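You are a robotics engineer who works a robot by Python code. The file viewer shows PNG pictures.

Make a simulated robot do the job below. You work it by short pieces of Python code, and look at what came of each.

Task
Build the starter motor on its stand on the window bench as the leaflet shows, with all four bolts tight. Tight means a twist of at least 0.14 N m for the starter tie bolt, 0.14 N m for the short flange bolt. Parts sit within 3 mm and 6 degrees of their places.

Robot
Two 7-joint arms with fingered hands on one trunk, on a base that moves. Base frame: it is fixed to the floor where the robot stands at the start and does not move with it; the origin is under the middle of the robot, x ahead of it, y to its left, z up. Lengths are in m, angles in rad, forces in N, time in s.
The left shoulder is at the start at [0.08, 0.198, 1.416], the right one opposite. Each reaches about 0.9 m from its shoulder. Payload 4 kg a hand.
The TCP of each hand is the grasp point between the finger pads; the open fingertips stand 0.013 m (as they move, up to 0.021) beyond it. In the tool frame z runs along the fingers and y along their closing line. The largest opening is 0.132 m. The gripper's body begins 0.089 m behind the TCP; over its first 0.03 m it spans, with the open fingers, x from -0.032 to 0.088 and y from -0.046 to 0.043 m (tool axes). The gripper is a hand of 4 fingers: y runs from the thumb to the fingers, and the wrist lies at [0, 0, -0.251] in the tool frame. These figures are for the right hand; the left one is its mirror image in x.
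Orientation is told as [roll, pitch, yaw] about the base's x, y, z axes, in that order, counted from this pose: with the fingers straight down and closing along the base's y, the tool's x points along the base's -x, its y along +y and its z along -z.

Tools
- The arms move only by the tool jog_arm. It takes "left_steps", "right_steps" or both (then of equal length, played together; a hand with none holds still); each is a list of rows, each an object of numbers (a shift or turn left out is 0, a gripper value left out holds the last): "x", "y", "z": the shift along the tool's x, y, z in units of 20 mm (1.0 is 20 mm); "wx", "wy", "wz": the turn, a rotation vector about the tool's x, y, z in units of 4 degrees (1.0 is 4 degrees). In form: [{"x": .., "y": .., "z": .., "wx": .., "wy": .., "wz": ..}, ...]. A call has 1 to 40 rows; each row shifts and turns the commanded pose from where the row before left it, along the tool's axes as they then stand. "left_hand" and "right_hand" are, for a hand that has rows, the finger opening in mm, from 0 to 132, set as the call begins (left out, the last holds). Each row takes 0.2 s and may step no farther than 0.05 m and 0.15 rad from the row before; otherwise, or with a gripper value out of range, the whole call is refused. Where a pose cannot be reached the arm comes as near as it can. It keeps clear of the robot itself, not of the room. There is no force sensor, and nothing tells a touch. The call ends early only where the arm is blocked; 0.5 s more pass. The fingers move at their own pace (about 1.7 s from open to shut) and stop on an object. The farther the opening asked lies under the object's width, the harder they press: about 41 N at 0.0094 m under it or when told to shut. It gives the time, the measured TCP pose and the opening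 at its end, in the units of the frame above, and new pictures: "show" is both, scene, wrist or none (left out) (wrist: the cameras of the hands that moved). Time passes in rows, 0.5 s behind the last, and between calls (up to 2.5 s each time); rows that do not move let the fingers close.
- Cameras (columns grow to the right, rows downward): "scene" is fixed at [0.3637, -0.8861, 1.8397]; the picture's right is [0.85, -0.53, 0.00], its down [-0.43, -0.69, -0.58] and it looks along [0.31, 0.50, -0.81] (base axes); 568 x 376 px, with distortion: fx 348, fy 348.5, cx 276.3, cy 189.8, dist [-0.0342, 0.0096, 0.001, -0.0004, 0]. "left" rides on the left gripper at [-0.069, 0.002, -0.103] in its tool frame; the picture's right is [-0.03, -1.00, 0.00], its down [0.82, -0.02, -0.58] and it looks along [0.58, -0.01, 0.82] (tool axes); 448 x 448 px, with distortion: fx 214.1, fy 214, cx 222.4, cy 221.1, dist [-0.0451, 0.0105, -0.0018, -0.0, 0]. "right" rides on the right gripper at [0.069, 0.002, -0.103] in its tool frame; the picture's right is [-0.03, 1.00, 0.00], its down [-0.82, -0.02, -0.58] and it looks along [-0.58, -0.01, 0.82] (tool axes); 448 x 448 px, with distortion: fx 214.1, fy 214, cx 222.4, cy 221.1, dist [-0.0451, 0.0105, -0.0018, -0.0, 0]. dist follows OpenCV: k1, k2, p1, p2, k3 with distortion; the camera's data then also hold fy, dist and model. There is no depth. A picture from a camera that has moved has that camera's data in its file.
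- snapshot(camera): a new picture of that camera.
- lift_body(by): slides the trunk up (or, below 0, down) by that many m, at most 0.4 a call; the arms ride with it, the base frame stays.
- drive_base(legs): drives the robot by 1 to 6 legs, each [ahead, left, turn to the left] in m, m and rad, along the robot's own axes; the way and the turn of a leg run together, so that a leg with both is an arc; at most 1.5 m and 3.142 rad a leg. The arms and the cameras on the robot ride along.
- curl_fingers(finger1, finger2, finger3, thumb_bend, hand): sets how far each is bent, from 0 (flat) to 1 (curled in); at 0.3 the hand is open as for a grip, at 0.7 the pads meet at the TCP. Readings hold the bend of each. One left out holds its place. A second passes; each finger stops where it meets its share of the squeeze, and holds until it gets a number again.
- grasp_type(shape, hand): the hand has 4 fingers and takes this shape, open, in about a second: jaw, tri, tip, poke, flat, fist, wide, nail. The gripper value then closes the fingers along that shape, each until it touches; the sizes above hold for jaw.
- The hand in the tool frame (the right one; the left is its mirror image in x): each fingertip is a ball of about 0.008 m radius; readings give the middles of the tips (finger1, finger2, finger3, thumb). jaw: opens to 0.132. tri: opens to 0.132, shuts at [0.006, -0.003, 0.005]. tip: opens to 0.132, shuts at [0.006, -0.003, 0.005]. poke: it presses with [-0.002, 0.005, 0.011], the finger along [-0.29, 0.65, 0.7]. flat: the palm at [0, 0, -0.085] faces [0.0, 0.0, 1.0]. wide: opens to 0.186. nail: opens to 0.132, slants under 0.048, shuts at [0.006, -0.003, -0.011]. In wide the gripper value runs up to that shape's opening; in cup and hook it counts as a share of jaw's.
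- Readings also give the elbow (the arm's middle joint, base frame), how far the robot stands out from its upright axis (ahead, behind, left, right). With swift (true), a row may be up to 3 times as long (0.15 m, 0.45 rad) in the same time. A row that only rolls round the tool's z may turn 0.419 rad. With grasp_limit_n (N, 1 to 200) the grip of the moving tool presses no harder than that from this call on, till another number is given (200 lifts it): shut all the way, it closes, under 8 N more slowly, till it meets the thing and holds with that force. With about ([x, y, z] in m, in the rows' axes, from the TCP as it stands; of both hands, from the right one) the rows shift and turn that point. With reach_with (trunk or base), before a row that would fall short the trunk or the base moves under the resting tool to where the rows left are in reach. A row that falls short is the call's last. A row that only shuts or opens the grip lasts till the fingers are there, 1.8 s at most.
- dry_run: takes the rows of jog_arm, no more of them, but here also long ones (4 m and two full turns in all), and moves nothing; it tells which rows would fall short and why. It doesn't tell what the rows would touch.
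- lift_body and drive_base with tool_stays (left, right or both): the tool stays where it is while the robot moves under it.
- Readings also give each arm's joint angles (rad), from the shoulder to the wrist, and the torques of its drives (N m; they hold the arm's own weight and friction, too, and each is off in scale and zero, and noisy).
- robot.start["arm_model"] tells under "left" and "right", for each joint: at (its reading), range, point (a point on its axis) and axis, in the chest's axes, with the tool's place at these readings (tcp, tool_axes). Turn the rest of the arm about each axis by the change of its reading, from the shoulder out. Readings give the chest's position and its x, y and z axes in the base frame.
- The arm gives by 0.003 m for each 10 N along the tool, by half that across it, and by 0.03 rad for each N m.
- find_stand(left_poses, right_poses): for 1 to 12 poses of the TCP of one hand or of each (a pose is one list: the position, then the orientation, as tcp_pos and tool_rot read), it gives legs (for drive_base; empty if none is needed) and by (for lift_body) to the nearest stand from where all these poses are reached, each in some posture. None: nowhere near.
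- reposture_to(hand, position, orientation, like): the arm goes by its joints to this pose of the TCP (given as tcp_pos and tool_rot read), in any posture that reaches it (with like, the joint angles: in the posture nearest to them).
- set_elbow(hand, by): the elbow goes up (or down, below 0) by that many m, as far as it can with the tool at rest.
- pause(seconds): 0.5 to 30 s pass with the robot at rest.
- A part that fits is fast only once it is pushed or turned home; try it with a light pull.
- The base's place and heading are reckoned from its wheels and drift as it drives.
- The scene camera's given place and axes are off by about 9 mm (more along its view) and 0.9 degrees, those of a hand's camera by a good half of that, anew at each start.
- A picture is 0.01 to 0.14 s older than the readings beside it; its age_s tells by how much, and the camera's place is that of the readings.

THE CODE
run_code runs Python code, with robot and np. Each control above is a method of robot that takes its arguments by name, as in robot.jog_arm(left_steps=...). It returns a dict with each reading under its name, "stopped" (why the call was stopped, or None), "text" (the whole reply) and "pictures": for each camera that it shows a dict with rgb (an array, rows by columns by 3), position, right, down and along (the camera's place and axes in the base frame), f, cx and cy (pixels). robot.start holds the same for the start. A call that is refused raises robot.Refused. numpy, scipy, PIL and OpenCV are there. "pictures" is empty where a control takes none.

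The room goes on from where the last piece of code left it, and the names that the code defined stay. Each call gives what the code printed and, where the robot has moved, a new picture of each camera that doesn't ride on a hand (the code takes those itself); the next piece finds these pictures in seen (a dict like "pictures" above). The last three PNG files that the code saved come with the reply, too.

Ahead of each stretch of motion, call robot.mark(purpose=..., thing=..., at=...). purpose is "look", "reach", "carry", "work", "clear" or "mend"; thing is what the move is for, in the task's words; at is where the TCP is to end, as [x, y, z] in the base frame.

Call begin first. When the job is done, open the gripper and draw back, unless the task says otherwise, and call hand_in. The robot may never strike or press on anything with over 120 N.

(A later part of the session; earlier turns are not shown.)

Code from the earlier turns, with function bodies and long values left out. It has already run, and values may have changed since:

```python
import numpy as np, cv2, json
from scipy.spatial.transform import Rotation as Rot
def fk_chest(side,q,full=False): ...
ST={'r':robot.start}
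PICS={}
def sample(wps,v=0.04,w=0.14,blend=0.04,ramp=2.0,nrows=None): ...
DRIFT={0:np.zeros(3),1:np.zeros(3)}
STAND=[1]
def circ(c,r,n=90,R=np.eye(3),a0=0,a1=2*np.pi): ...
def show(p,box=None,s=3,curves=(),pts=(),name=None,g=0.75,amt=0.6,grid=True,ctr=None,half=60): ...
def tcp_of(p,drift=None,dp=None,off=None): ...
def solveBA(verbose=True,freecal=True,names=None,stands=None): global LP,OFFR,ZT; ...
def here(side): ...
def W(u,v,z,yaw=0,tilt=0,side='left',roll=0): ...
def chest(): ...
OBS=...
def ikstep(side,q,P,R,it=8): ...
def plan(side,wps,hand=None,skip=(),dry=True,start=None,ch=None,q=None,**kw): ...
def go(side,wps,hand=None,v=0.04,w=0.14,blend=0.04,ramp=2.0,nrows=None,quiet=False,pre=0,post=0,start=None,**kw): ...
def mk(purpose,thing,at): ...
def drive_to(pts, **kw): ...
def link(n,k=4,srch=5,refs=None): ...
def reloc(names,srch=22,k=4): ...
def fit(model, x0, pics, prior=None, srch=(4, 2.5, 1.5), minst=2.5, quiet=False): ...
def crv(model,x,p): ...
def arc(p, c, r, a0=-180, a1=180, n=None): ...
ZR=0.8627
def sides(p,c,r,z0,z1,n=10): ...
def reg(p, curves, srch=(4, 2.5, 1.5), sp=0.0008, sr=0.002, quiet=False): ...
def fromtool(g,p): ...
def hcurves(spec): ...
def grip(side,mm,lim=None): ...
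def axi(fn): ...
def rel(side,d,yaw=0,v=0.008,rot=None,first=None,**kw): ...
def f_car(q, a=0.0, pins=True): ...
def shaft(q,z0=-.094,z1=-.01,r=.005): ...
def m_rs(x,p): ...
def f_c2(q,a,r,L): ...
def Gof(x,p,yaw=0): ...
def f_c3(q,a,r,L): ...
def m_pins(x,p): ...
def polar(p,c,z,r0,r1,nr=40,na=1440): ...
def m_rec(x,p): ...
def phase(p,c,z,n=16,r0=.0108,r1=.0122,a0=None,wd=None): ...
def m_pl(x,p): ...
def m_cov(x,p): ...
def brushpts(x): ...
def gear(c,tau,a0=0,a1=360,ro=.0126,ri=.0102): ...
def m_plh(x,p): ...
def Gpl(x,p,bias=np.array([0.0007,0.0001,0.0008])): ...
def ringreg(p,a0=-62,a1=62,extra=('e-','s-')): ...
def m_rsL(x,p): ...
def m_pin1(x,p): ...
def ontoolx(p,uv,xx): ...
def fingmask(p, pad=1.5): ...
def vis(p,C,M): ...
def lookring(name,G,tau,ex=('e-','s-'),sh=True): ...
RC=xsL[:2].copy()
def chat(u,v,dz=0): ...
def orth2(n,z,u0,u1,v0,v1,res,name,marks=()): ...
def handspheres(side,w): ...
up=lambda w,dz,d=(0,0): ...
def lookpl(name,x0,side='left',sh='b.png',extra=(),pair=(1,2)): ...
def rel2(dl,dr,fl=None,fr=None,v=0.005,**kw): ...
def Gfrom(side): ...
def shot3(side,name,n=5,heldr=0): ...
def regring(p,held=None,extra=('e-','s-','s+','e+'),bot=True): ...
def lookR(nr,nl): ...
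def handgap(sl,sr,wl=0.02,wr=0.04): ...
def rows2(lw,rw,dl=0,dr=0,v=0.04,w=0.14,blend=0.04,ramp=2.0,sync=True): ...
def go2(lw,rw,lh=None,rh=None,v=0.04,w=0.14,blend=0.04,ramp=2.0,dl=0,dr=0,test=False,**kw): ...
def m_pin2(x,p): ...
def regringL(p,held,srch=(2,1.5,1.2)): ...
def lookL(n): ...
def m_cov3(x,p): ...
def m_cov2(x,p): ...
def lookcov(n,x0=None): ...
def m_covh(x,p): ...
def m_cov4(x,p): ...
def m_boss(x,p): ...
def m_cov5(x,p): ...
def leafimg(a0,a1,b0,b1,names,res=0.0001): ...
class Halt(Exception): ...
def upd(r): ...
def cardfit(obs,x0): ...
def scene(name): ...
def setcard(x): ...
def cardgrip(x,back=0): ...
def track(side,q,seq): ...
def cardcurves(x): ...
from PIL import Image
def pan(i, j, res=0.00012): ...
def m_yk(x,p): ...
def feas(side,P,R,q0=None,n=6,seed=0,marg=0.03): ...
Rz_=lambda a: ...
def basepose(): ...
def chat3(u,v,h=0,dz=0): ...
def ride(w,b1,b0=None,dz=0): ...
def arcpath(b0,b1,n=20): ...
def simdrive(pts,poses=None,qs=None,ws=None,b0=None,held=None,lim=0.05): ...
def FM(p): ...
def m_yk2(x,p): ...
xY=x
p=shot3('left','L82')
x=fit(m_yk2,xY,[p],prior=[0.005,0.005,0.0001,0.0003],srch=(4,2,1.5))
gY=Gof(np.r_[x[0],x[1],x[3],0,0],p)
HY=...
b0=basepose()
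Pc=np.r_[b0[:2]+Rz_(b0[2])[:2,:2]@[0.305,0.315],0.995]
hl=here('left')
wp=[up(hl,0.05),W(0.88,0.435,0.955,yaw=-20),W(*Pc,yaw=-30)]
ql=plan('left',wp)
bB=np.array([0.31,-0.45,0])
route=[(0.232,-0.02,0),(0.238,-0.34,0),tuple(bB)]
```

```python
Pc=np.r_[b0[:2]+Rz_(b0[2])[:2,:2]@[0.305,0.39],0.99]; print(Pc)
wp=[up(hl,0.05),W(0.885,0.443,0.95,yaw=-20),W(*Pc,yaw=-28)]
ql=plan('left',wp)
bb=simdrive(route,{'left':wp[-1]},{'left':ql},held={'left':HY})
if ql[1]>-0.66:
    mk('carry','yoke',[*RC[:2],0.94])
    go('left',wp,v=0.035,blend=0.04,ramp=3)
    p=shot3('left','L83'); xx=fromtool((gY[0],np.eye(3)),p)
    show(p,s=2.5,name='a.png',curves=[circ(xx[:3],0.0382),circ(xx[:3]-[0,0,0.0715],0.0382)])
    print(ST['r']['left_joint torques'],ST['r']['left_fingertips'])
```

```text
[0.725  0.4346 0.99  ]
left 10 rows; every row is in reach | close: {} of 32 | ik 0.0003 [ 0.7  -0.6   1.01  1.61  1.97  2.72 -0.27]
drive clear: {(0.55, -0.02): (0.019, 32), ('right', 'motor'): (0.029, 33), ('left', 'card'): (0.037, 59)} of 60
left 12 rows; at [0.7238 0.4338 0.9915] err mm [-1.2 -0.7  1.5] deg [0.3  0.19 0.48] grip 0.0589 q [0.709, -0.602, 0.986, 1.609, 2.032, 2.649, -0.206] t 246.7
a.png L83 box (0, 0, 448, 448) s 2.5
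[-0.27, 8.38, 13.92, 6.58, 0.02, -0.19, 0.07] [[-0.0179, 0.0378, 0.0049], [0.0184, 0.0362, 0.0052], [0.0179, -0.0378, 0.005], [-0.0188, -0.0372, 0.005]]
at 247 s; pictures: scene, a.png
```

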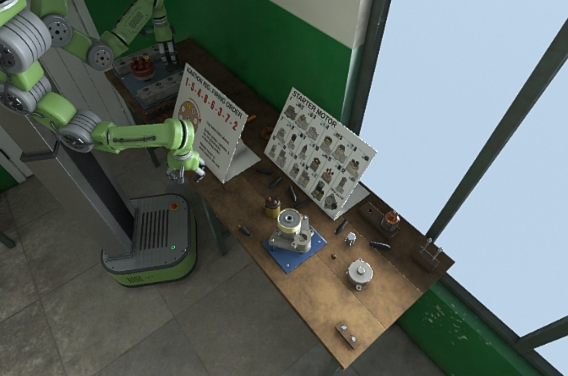

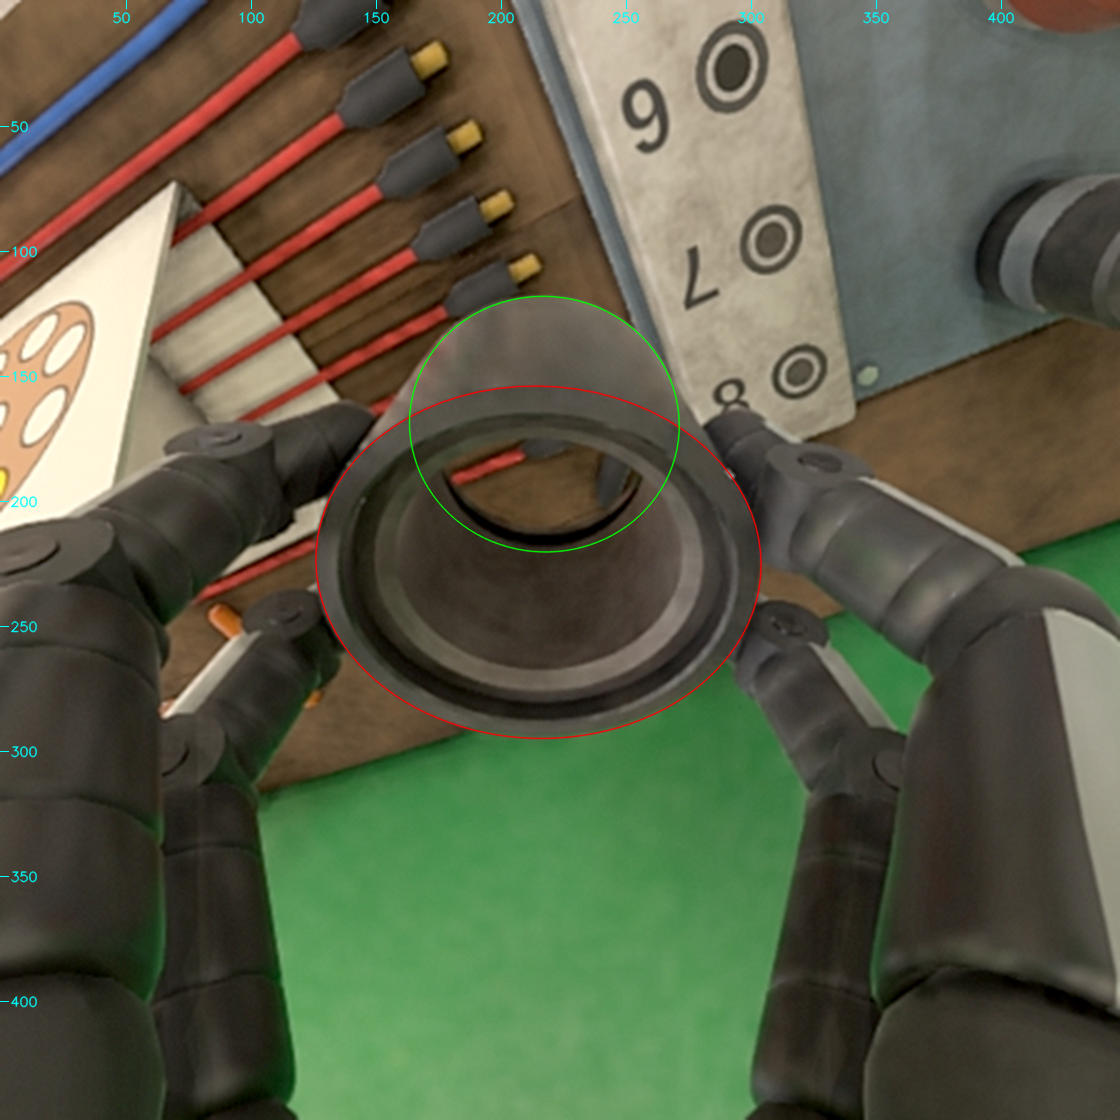

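```python
route=[(0.232,-0.02,0),(0.236,-0.34,0),(0.315,-0.45,0.01)]
bb=simdrive(route,held={'left':HY})
if min(v[0] for v in bb.values())>0.012:
    drive_to(route)
    print(basepose(),here('left')[0],here('right')[0])
    p=shot3('left','L84',heldr=100); q_=shot3('right','R54')
    DRIFT[STAND[0]]=DRIFT[6].copy()
    reloc(['R54','L84'])
    print(basepose(),here('left')[0],here('right')[0])
    show(PICS['R54'],s=2.5,name='a.png',curves=[circ([*RC[:2],0.8914],0.0382)])
    show(PICS['L84'],s=2,name='b.png',curves=[circ([*RC[:2],0.8914],0.0382)])
```

```text
drive clear: {(0.55, -0.02): (0.021, 32), ('right', 'motor'): (0.029, 33), ('left', 'card'): (0.037, 59)} of 60
stand 8 chest [ 0.3207 -0.4577  1.4312] heading 0.11
[ 0.3163 -0.4576  0.0098] [ 0.6169 -0.0651  0.9927] [ 0.6914 -0.7024  0.9472]
R54 [('R3', 93, [3.8, 4.4]), ('R1', 79, [3.9, 4.5]), ('R2', 61, [3.6, 4.6]), ('R9', 24, [3.7, 4.7])]
L84 [('L3', 27, [2.7, 3.8]), ('L2', 41, [2.8, 4.1]), ('L52', 60, [2.6, 4.3]), ('R53', 81, [2.7, 3.8])]
R54 [('R3', 90, [0.0, 0.0]), ('R1', 84, [0.1, 0.0]), ('R2', 66, [-0.1, -0.0]), ('R40', 93, [0.0, 0.0])]
L84 [('L3', 31, [-0.0, -0.2]), ('L2', 44, [-0.0, 0.0]), ('L52', 78, [0.1, 0.4]), ('R53', 77, [0.0, -0.0])]
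drift 8 [2.6 3.7 3.9]
R54 [-0.1  0.3 -0.8  0.1  0.1 -1.1]
L84 [ 0.1 -0.3  0.1 -0.3  0.3  1.2]
[ 0.3094 -0.4546 -0.0011] [ 0.6143 -0.0656  0.9928] [ 0.6818 -0.7032  0.9464]
a.png R54 box (0, 0, 448, 448) s 2.5
b.png L84 box (0, 0, 448, 448) s 2
at 252 s; pictures: scene, a.png, b.png
```

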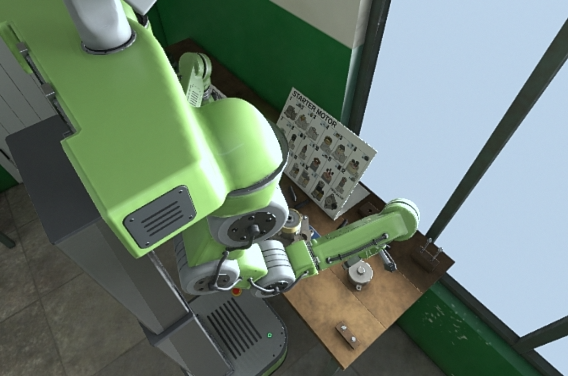

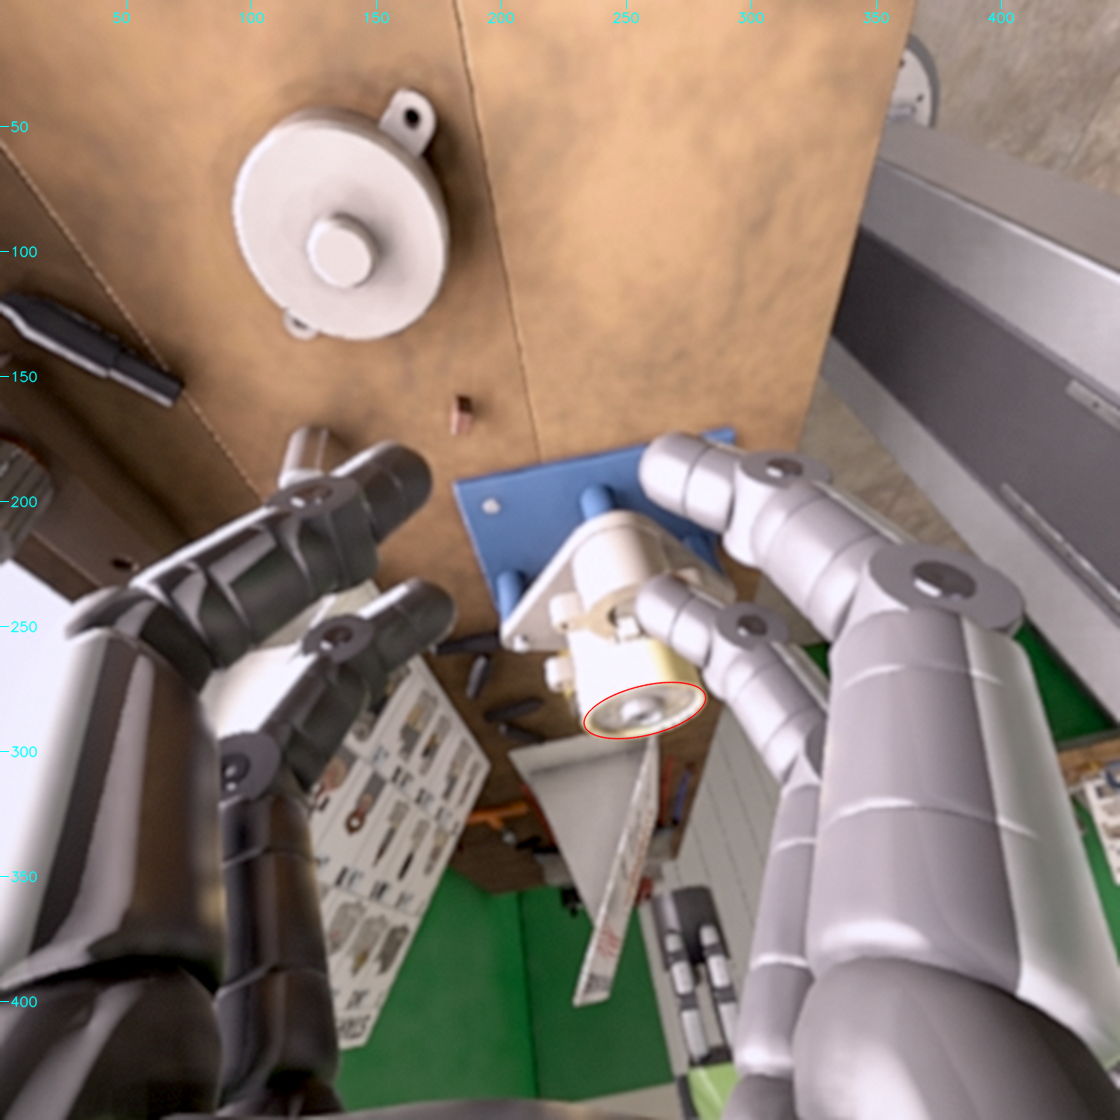

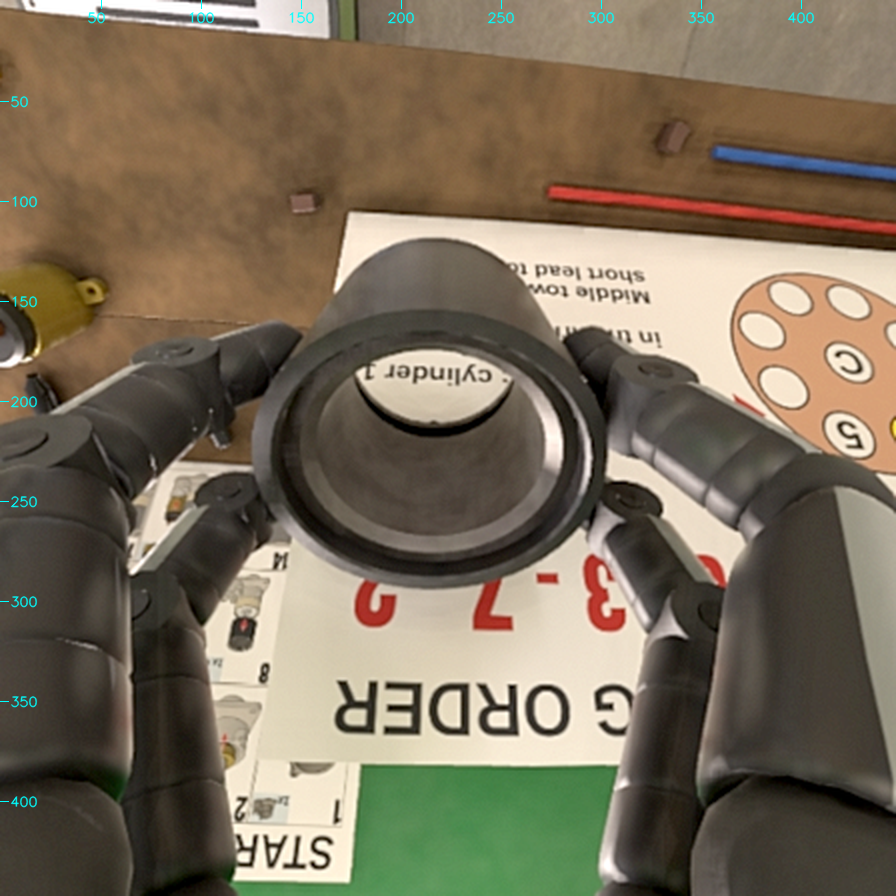

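```python
p=PICS['L84']
def f_yk(q,L):
    return [arc(q,[0,0,0],0.0382,100,260),arc(q,[0,0,0],0.0382,-50,50),arc(q,[0,0,-L],0.0382,-50,50)]+sides(q,[0,0],0.0382,-0.06,-0.035,8)
x0=fromtool((gY[0],np.eye(3)),p)[:3]
x=fit(axi(f_yk),np.r_[x0,0,0,0.0705],[p],prior=[0.002,0.002,0.002,0.02,0.02,0.002],srch=(2,1.5))
g2=Gof(x,p); print(g2,tcp_of(p)[1])
tg=W(RC[0],RC[1],0.8914+0.015+0.0715-0.0212,yaw=0)
hl=here('left')
wp=[W(0.60,-0.16,0.993,yaw=0),W(0.635,-0.44,0.985,yaw=0),up(tg,0.015),tg]
plan('left',wp,skip=('motor',))
A=sample([hl]+wp); print(handgap(A,[here('right')]*len(A),0.06,0.1))
show(p,ctr=(218,205),half=110,s=4,name='a.png',curves=crv(axi(f_yk),x,p))
```

```text
fit [ 614.2  -65.5 1013.8    1.3    5.4   69.2] +- [0.08 0.13 0.13 3.11 2.25 1.22] rms px 0.22 n 74
(array([-0.0003, -0.0002, -0.021 ]), array([[ 0.9992,  0.0409, -0.0015],
       [ 0.0409, -0.9992, -0.0046],
       [-0.0017,  0.0045, -1.    ]])) [[ 0.9991  0.0409 -0.0071]
 [ 0.0409 -0.9991  0.0058]
 [-0.0069 -0.0061 -1.    ]]
left 13 rows; every row is in reach | close: {} of 43 | ik 0.0003 [-0.72 -0.19  0.4   1.8   1.99  2.7   1.14]
[0.533 0.504 0.466 0.427 0.389 0.35  0.312 0.274 0.235 0.197 0.158 0.133 0.132]
a.png L84 box (108, 95, 328, 315) s 4
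at 252 s; pictures: scene, a.png
```

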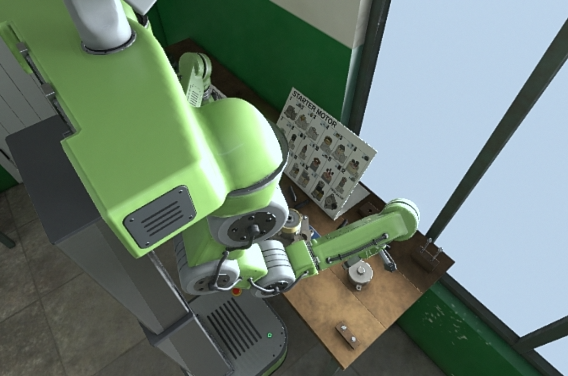

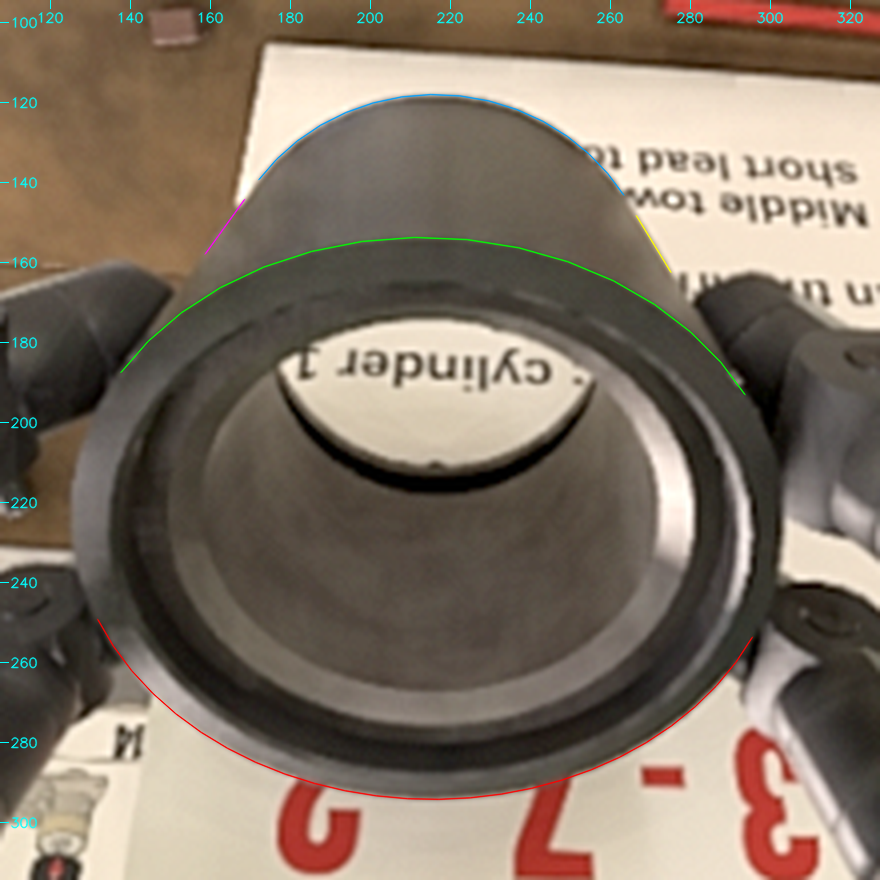

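```python
mk('carry','yoke',[RC[0],RC[1],0.938])
r=go2(wp,[here('right')],rh=80,v=0.04,blend=0.04,ramp=3)
```

```text
STOPPED: stopped in row 5 (left hand): the arm was blocked (arm near the robot's body); the commanded pose is now the measured one
Traceback (most recent call last):
  File "code286", line 2, in <module>
    r=go2(wp,[here('right')],rh=80,v=0.04,blend=0.04,ramp=3)
  File "code207", line 17, in go2
    r=upd(robot.jog_arm(**k,**kw))
  File "code239", line 5, in upd
    print('STOPPED:',r['stopped']); raise Halt(r['stopped'])
                                    ^^^^^^^^^^^^^^^^^^^^^^^^
Halt: stopped in row 5 (left hand): the arm was blocked (arm near the robot's body); the commanded pose is now the measured one
at 254 s; pictures: scene
```

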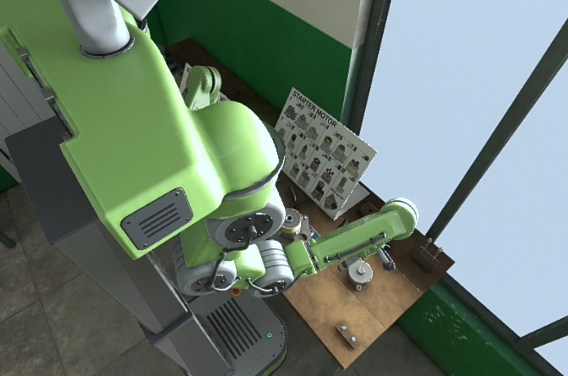

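```python
p=shot3('left','L85',heldr=100); q_=shot3('right','R55')
print(link('R55'),link('L85')); solveBA(1,False,['R55','L85'],[])
xx=fromtool((g2[0],np.eye(3)),p)[:3]; print(xx)
cv=[circ([*RC[:2],0.8914],0.0382),circ(xx,0.0382),circ(xx-[0,0,0.068],0.0382),circ([*RC[:2],ZR],0.0382)]
show(p,s=2.5,name='a.png',curves=cv)
show(q_,ctr=[*RC[:2],0.91],half=60,s=8,name='b.png')
```

```text
[('R54', 144, [-0.7, -0.3]), ('R3', 115, [-0.7, -0.4]), ('R1', 100, [-0.7, -0.3]), ('R2', 69, [-0.9, -0.4])] [('L2', 55, [-0.3, 0.1]), ('L84', 106, [-0.4, 0.1]), ('L3', 24, [-0.4, 0.1]), ('L74', 97, [-0.5, 0.0])]
R55 [-0.6 -0.4 -0.4  0.4  0.7 -0.4]
L85 [-0.3  0.1  0.1  0.1  0.6  0.7]
[ 0.6023 -0.1394  1.0138]
a.png L85 box (0, 0, 448, 448) s 2.5
b.png R55 box (199, 235, 319, 355) s 8
at 254 s; pictures: a.png, b.png
```

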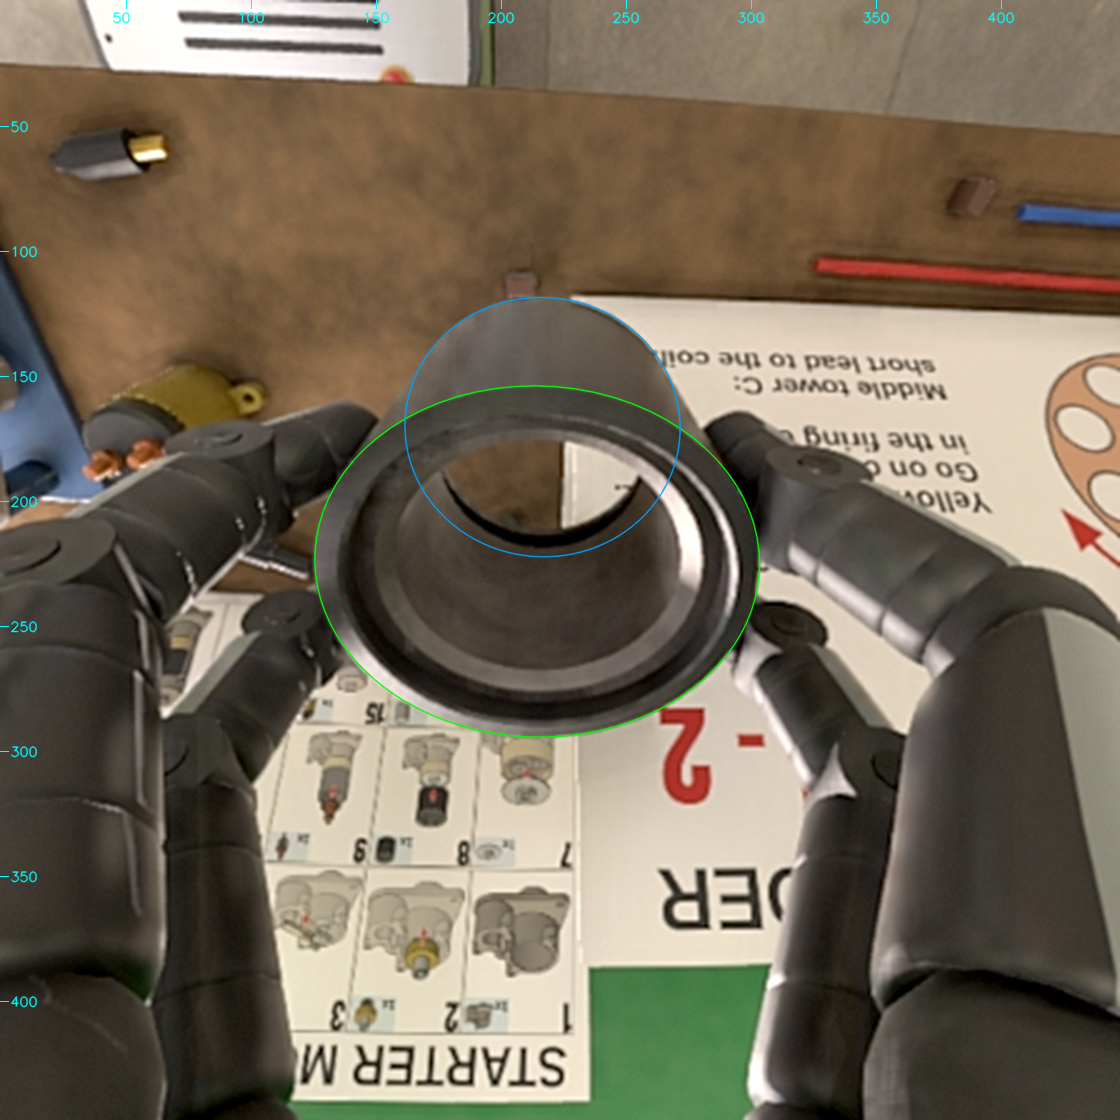

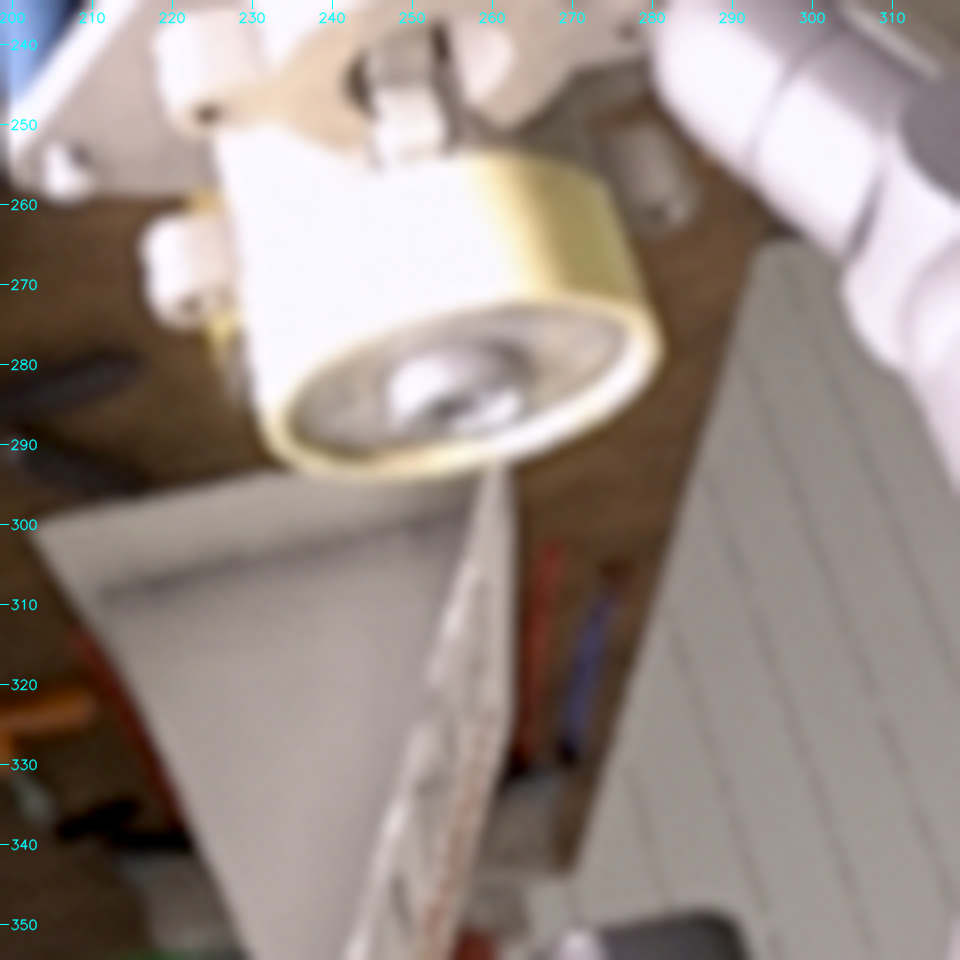

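```python
r=ST['r']; print(r['left_joint angles'],r['left_elbow'],r['chest position'],here('left')[0],chest()[0])
def qpath(side,wps,start=None,ch=None,q=None,blend=0.04):
    st=start or here(side); fine=sample([st]+list(wps),v=0.01,w=0.08,blend=blend,ramp=0); C,CR=ch or chest(); q=np.array(ST['r'][side+'_joint angles']) if q is None else q; Q=[]
    for P,R in fine: q,e=ikstep(side,q,CR.T@(P-C),CR.T@R); Q.append(q)
    return np.array(Q)
def j3pos(side,q): return fk_chest(side,q,True)[2][2]
print(j3pos('left',np.array(r['left_joint angles'])), fk_chest('left',np.array(r['left_joint angles']),True)[2][3])
wp=[W(0.645,-0.185,0.99,yaw=0),W(0.695,-0.27,0.985,yaw=0),W(0.68,-0.40,0.98,yaw=0),up(tg,0.015),tg]
plan('left',wp,skip=('motor',)); Q=qpath('left',wp); print(Q[::4,:4].round(2))
```

```text
[0.492, -0.737, 0.908, 1.862, 1.946, 2.745, -0.106] [0.3735, -0.2411, 1.1405] [0.359, -0.4146, 1.4253] [ 0.6026 -0.1394  0.9928] [ 0.312  -0.451   1.4253]
[-0.0203  0.1444 -0.1242] [ 0.0363  0.1747 -0.2836]
left 12 rows; every row is in reach | close: {} of 39 | ik 0.0002 [-0.72 -0.16  0.39  1.81  1.94  2.76  1.09]
[[ 0.45 -0.72  0.9   1.86]
 [ 0.31 -0.66  0.87  1.83]
 [ 0.17 -0.59  0.84  1.8 ]
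 [ 0.04 -0.51  0.8   1.77]
 [-0.08 -0.45  0.76  1.75]
 [-0.21 -0.41  0.73  1.75]
 [-0.34 -0.38  0.7   1.74]
 [-0.46 -0.33  0.66  1.73]
 [-0.58 -0.29  0.6   1.74]
 [-0.69 -0.22  0.52  1.76]]
at 254 s; pictures: scene
```

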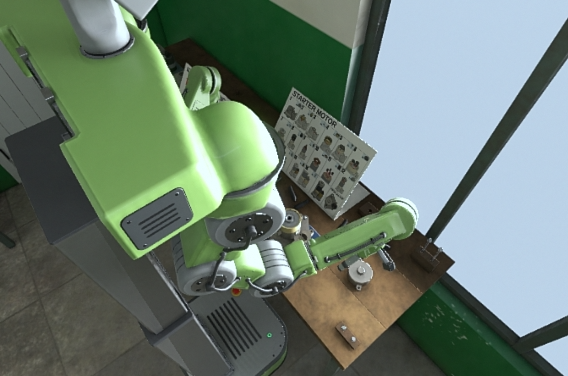

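```python
def bodyguard(side,wps,blend=0.04,start=None):
    Q=qpath(side,wps,blend=blend,start=start); X=np.array([j3pos(side,q)[0] for q in Q]); x0=j3pos(side,np.array(ST['r'][side+'_joint angles']))[0]
    if X.min()<min(0.002,x0-0.002): raise Halt('guard: %s upper arm would near the trunk: x %.3f'%(side,X.min()))
if '_go' not in globals(): _go=go; _go2=go2
def go(side,wps,**kw):
    bodyguard(side,wps,kw.get('blend',0.04),kw.get('start')); return _go(side,wps,**kw)
def go2(lw,rw,**kw):
    bodyguard('left',lw,kw.get('blend',0.04)); bodyguard('right',rw,kw.get('blend',0.04)); r=_go2(lw,rw,**kw)
    if r is None and not kw.get('test'): raise Halt('go2 unreachable')
    return r
mk('carry','yoke',[RC[0],RC[1],0.938])
r=go('left',wp,v=0.04,blend=0.04,ramp=3)
```

```text
left 13 rows; at [ 0.6425 -0.4752  0.9571] err mm [-0.2 -0.4  0.4] deg [ 0.33 -0.08  0.01] grip 0.0589 q [-0.724, -0.323, 0.675, 1.609, 2.094, 2.569, 1.251] t 256.7
at 257 s; pictures: scene
```

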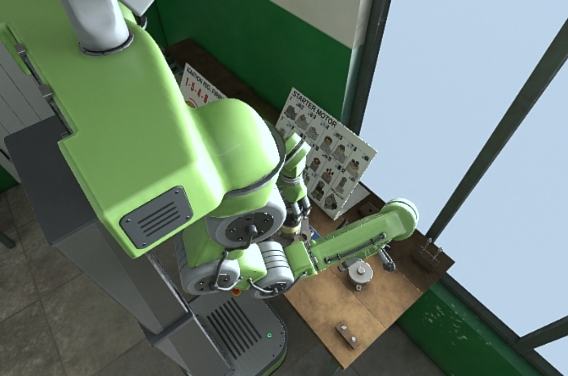

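```python
p=shot3('left','L86',heldr=100); q_=shot3('right','R56')
print(link('R56'),link('L86')); solveBA(1,False,['R56','L86'],[])
xx=fromtool((g2[0],np.eye(3)),p)[:3]; print(xx)
cv=[circ([*RC[:2],0.8914],0.0382),circ(xx,0.0382),circ(xx-[0,0,0.068],0.0382),circ([*RC[:2],ZR],0.0382)]
show(p,box=(120,60,320,260),s=5,name='a.png',curves=cv+hcurves(['e-','s-']))
a=show(q_,ctr=[*RC[:2],0.915],half=55,s=8); b=show(q_,ctr=[*RC[:2],0.915],half=55,s=8,curves=cv)
Image.fromarray(np.hstack([a,b])).save('b.png')
```

```text
[('R55', 175, [-0.3, 0.4]), ('R54', 142, [-0.3, 0.3]), ('R3', 110, [-0.3, 0.3]), ('R1', 96, [-0.3, 0.4])] [('L35', 70, [0.8, -2.2]), ('L19', 13, [0.4, -2.1]), ('L47', 68, [0.4, -2.1]), ('L48', 57, [0.7, -1.9])]
R56 [-0.3  0.3  0.2  0.  -0.1  0.3]
L86 [ 0.8 -1.3 -0.4 -1.6 -1.2  2.8]
[ 0.6428 -0.4764  0.9777]
a.png L86 box (120, 60, 320, 260) s 5
at 257 s; pictures: a.png, b.png
```

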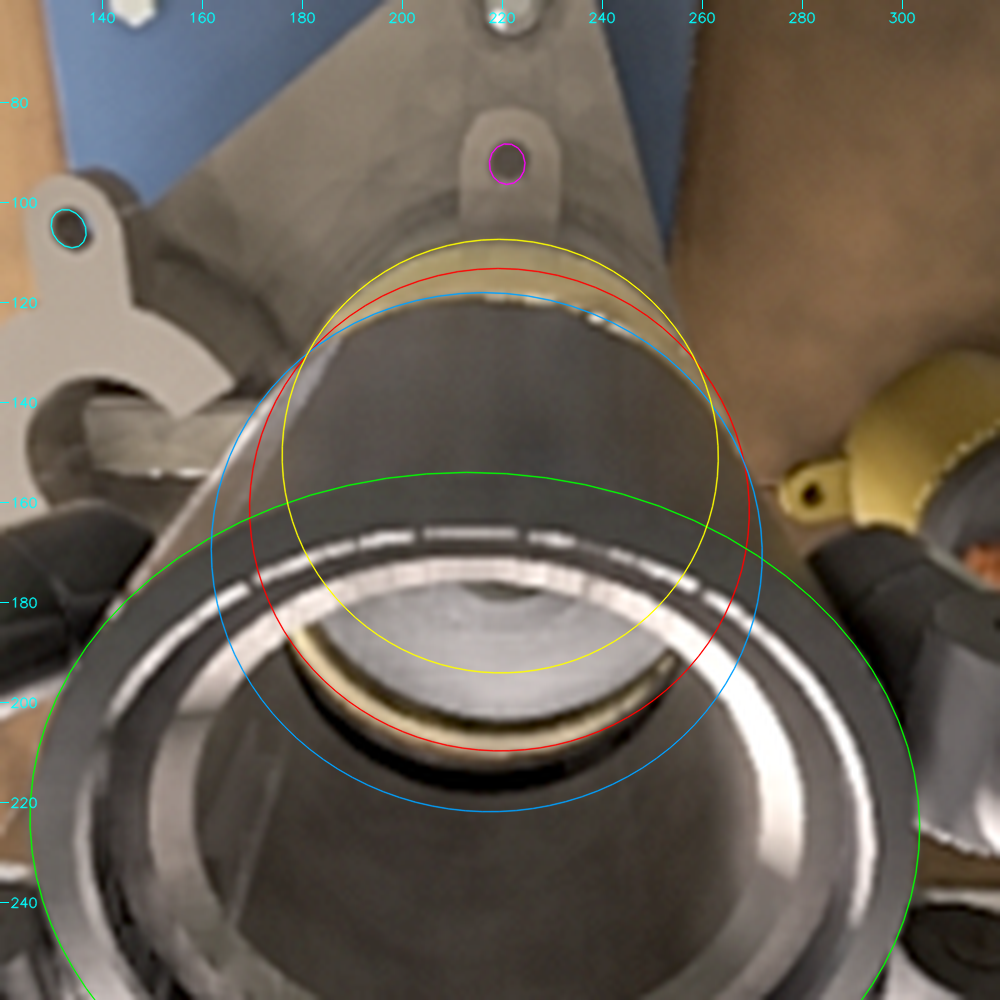

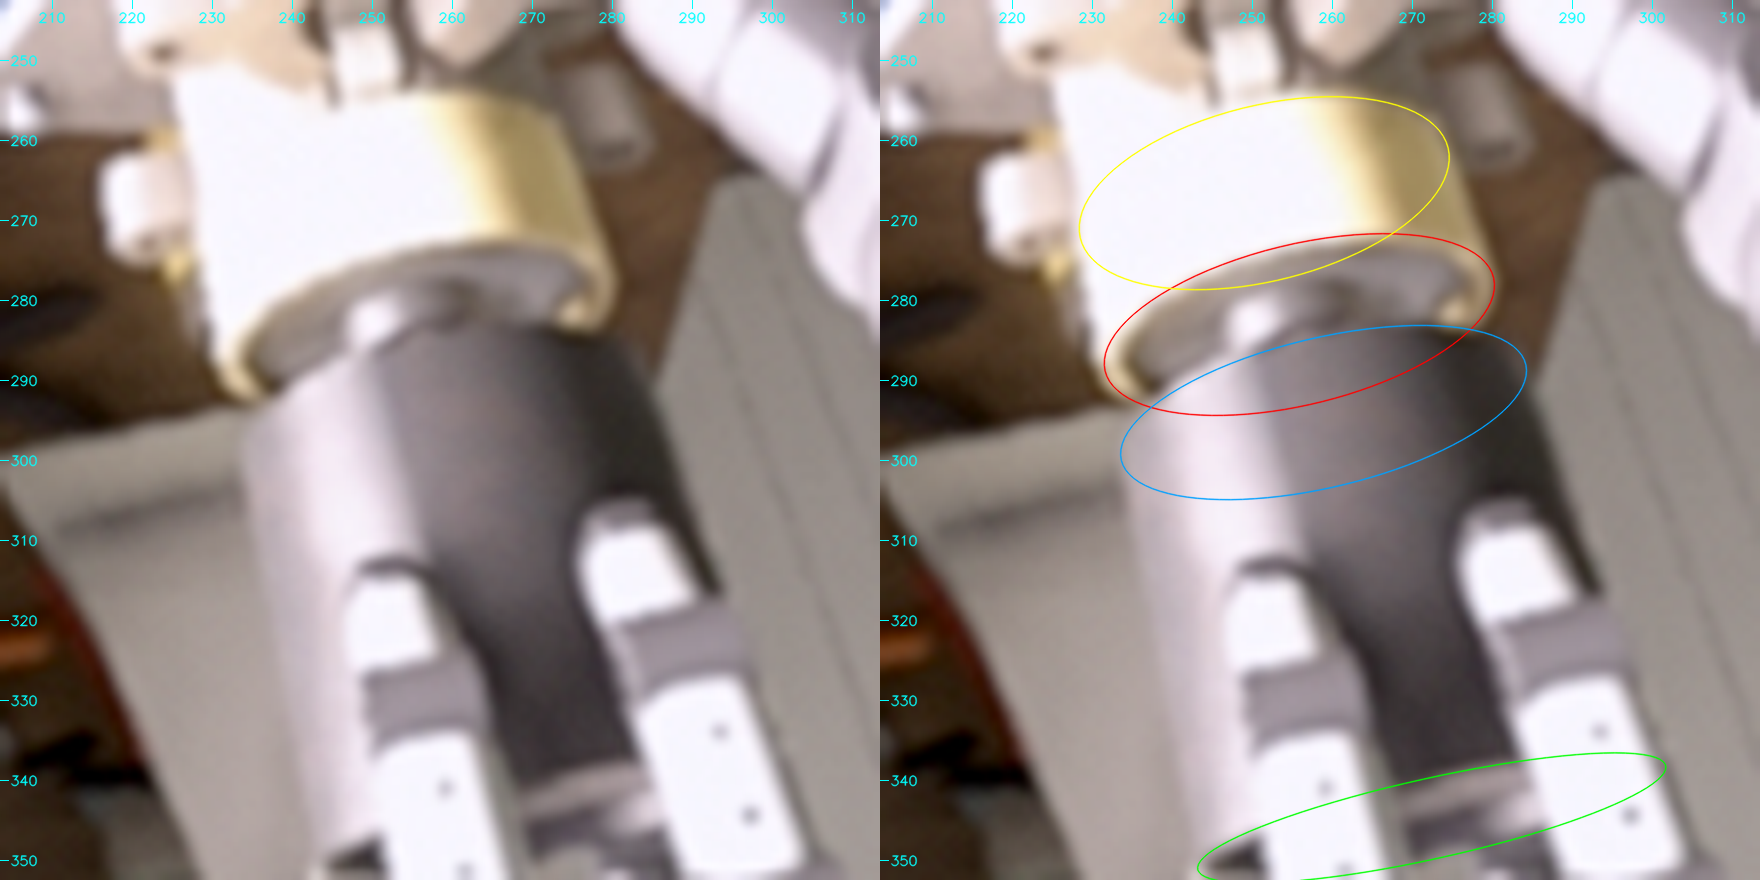

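```python
def lookyk(nl,nr,sh=True):
    p=PICS[nl]; q=PICS[nr]
    cs=[arc(p,[*RC[:2],ZR],0.0382,-40,40,30),arc(p,[*RC[:2],0.8914],0.0382,155,205,14)]+hcurves(['e-','s-'])
    reg(p,cs,srch=(2,1.5,1.2))
    cr=[arc(q,[*RC[:2],ZR],0.0382,10,70,14)]+sides(q,RC,0.0382,0.872,0.889,10)
    reg(q,cr,srch=(2,1.5))
    def f(qq):
        if qq['side']=='left': return [arc(qq,[0,0,0],0.0382,100,260),arc(qq,[0,0,0],0.0382,-50,50),arc(qq,[0,0,-0.068],0.0382,-50,50)]
        return sides(qq,[0,0],0.0382,-0.064,-0.04,12)+[arc(qq,[0,0,-0.068],0.0382,-70,70)]
    x0=fromtool((g2[0],np.eye(3)),p)[:3]
    for pics in ([p],[q],[p,q]):
        x=fit(axi(f),np.r_[x0,0,0],pics,prior=[0.002,0.002,0.002,0.01,0.01],srch=(2,1.5))
        bot=x[:3]+Rot.from_rotvec([x[3],x[4],0]).apply([0,0,-0.068]); print('bottom-ring',((bot-[*RC[:2],0.8914])*1000).round(2))
    if sh:
        Image.fromarray(np.hstack([show(p,box=(120,60,320,260),s=4,curves=crv(axi(f),x,p)+cs),show(q,ctr=[*RC[:2],0.91],half=50,s=8,curves=crv(axi(f),x,q)+cr)])).save('a.png')
    return x,bot
x,bot=lookyk('L86','R56')
```

```text
reg L86 [ 0.3 -1.3 -0.2 -1.  -0.1  0.8] rms px 0.35 74
reg R56 [-0.4  0.3  0.2  0.4  0.2  0.5] rms px 0.36 24
fit [ 642.6 -476.5  977.9   -1.9   -1.9] +- [0.11 0.14 0.13 3.62 2.29] rms px 0.29 n 55
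bottom-ring [ 0.04 -1.86 18.49]
fit [ 642.9 -475.9  976.9    2.9    2.3] +- [0.47 1.28 0.62 9.53 8.4 ] rms px 0.3 n 47
bottom-ring [ 0.   -0.96 17.49]
fit [ 642.7 -476.5  977.8   -0.2   -1.8] +- [0.11 0.14 0.12 3.7  2.25] rms px 0.32 n 101
bottom-ring [ 0.1  -1.83 18.37]
at 257 s; pictures: a.png
```

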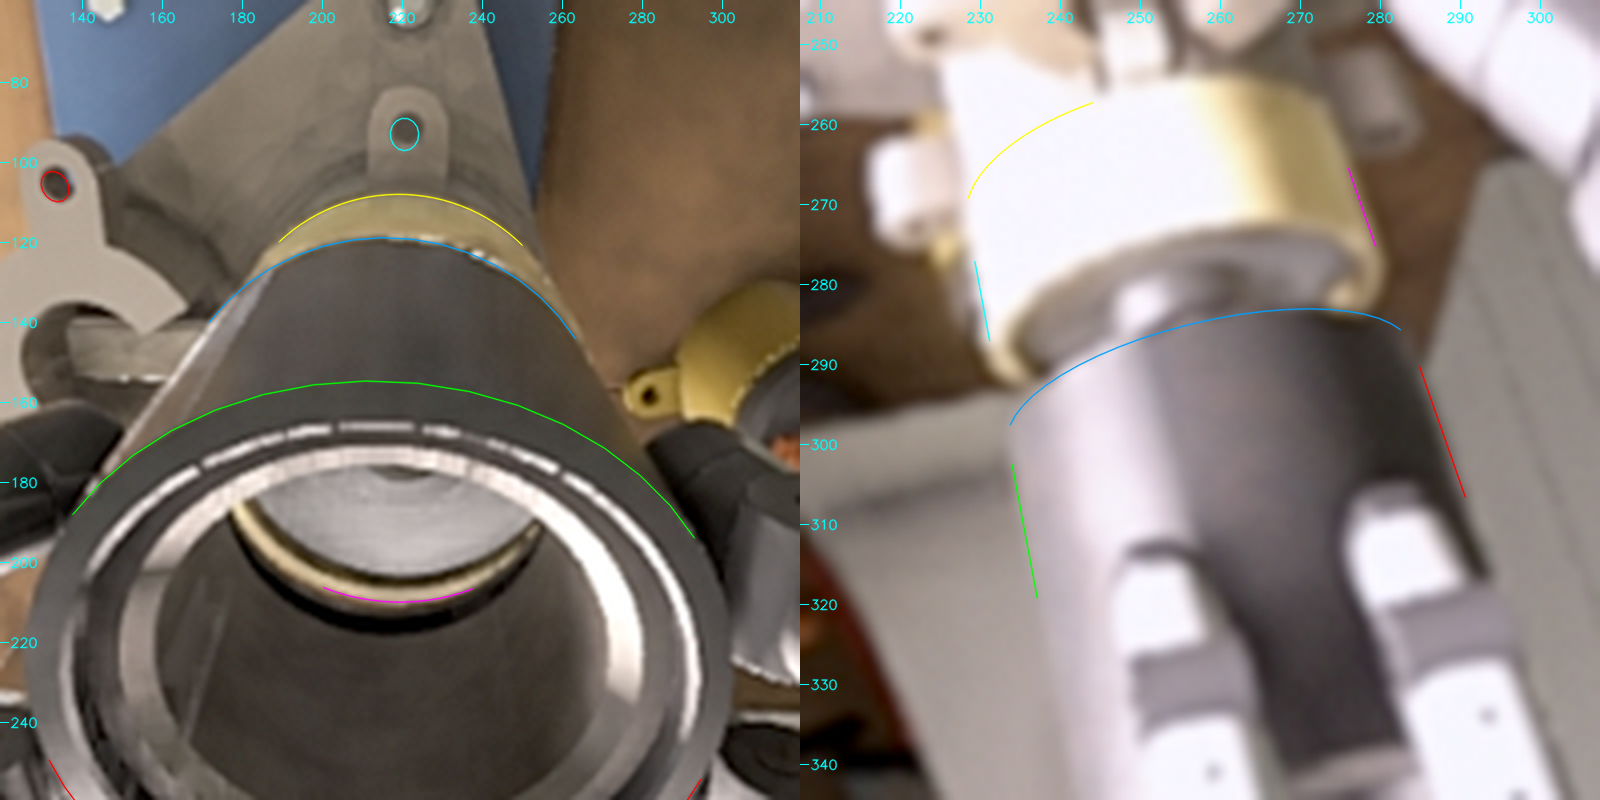

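```python
rel('left',[-0.0001,0.0018,-0.0125],first=[-0.0001,0.0018,-0.006],v=0.006)
```

```text
left 5 rows; at [ 0.6417 -0.4725  0.9447] err mm [-0.9  2.2  0.3] deg [-0.04 -0.13 -0.  ] grip 0.0589 q [-0.717, -0.316, 0.621, 1.628, 2.143, 2.508, 1.293] t 258.9
at 259 s; pictures: scene
```

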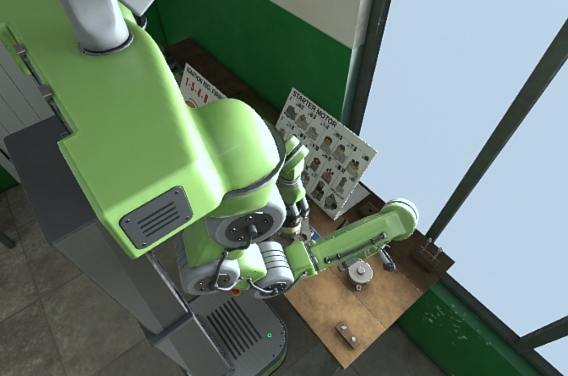

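```python
p=shot3('left','L87',heldr=100); q_=shot3('right','R57'); p['dp']=PICS['L86']['dp'].copy(); q_['dp']=PICS['R56']['dp'].copy()
def lookyk(nl,nr,sh=True):
    p=PICS[nl]; q=PICS[nr]
    cs=[arc(p,[*RC[:2],ZR],0.0382,-40,40,30)]+hcurves(['e-','s-'])
    reg(p,cs,srch=(2,1.5,1.2))
    cr=[arc(q,[*RC[:2],ZR],0.0382,10,70,14)]+sides(q,RC,0.0382,0.872,0.889,10)
    reg(q,cr,srch=(2,1.5))
    def f(qq):
        if qq['side']=='left': return [arc(qq,[0,0,0],0.0382,100,260),arc(qq,[0,0,0],0.0382,-50,50),arc(qq,[0,0,-0.068],0.0382,-50,50)]
        return sides(qq,[0,0],0.0382,-0.064,-0.04,12)+[arc(qq,[0,0,-0.068],0.0382,-70,70)]
    x0=fromtool((g2[0],np.eye(3)),p)[:3]
    for pics in ([p],[q],[p,q]):
        x=fit(axi(f),np.r_[x0,0,0],pics,prior=[0.002,0.002,0.002,0.01,0.01],srch=(2,1.5))
        bot=x[:3]+Rot.from_rotvec([x[3],x[4],0]).apply([0,0,-0.068]); print('bottom-ring',((bot-[*RC[:2],0.8914])*1000).round(2))
    if sh:
        Image.fromarray(np.hstack([show(p,box=(120,60,320,260),s=4,curves=crv(axi(f),x,p)+cs),show(q,ctr=[*RC[:2],0.90],half=40,s=10)])).save('a.png')
    return x,bot
x,bot=lookyk('L87','R57')
```

```text
reg L87 [-0.4 -0.6 -0.  -0.4  0.2  0.4] rms px 0.34 62
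reg R57 [-0.5  0.2  0.2  0.4  0.3  0.6] rms px 0.36 24
fit [ 641.1 -473.   965.8   -2.8   -3.4] +- [0.1  0.13 0.13 3.63 2.2 ] rms px 0.3 n 55
bottom-ring [-1.37  1.55  6.37]
fit [ 641.4 -471.9  964.6    4.8    0.8] +- [0.48 1.37 0.72 9.73 8.8 ] rms px 0.36 n 46
bottom-ring [-1.36  3.14  5.22]
fit [ 641.2 -473.   965.7   -1.5   -3.4] +- [0.1  0.13 0.12 3.61 2.14] rms px 0.33 n 99
bottom-ring [-1.32  1.59  6.29]
at 259 s; pictures: a.png
```

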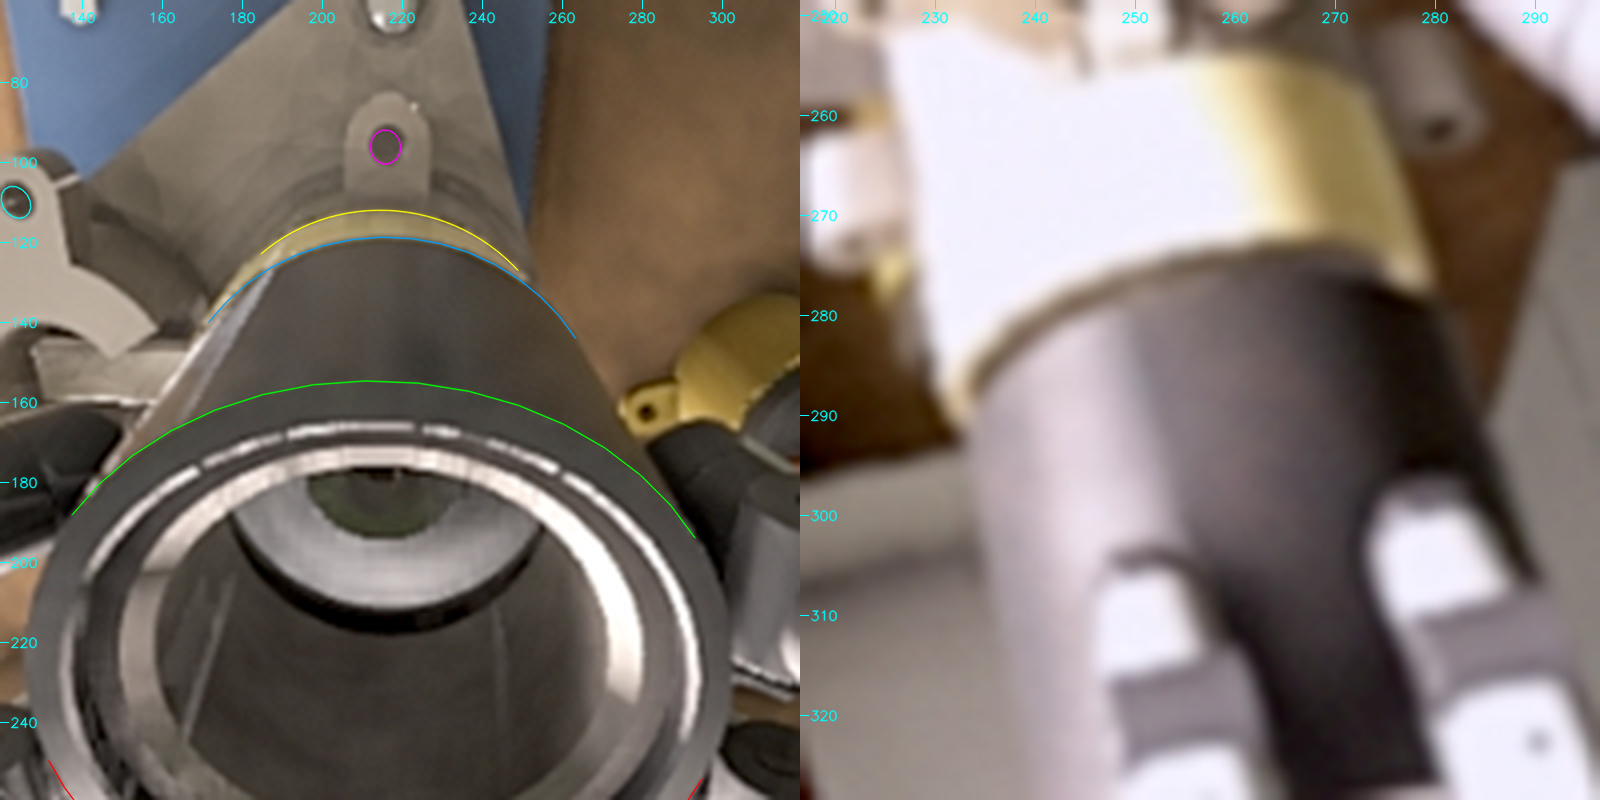

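```python
rel('left',[0.0011,-0.0013,-0.0015],v=0.003)
```

```text
left 3 rows; at [ 0.6427 -0.4733  0.943 ] err mm [ 0.4  1.1 -0.2] deg [ 0.19  0.07 -0.04] grip 0.0589 q [-0.716, -0.309, 0.616, 1.625, 2.149, 2.503, 1.295] t 260.1
at 260 s; pictures: scene
```

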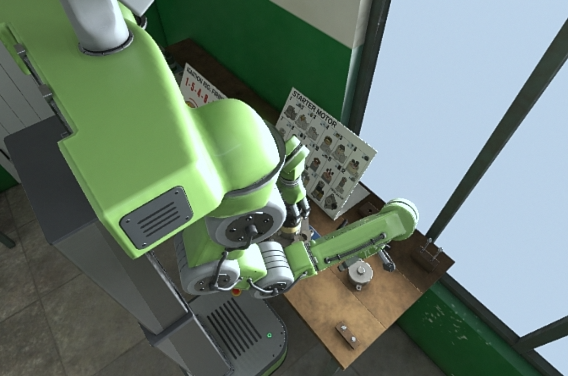

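```python
p=shot3('left','L88',heldr=100); q_=shot3('right','R58'); p['dp']=PICS['L87']['dp'].copy(); q_['dp']=PICS['R57']['dp'].copy()
x,bot=lookyk('L88','R58'); print(ST['r']['left_joint torques'])
```

```text
reg L88 [ 0.1 -0.5  0.3 -0.5  0.   0.7] rms px 0.4 58
reg R58 [-0.5  0.2  0.2  0.4  0.3  0.5] rms px 0.38 24
fit [ 642.6 -473.8  964.4   -2.    -0.3] +- [0.1  0.14 0.14 3.78 2.26] rms px 0.31 n 58
bottom-ring [-0.08  0.83  4.99]
fit [ 642.8 -472.3  963.9    3.2   -0.6] +- [0.5  1.39 0.72 9.65 8.97] rms px 0.37 n 42
bottom-ring [0.12 2.61 4.54]
fit [ 642.6 -473.7  964.4   -1.4   -1.1] +- [0.1  0.14 0.12 3.67 2.15] rms px 0.36 n 102
bottom-ring [-0.01  0.89  4.98]
[0.23, 10.64, 13.25, 6.49, -0.05, -0.07, 0.1]
at 260 s; pictures: a.png
```

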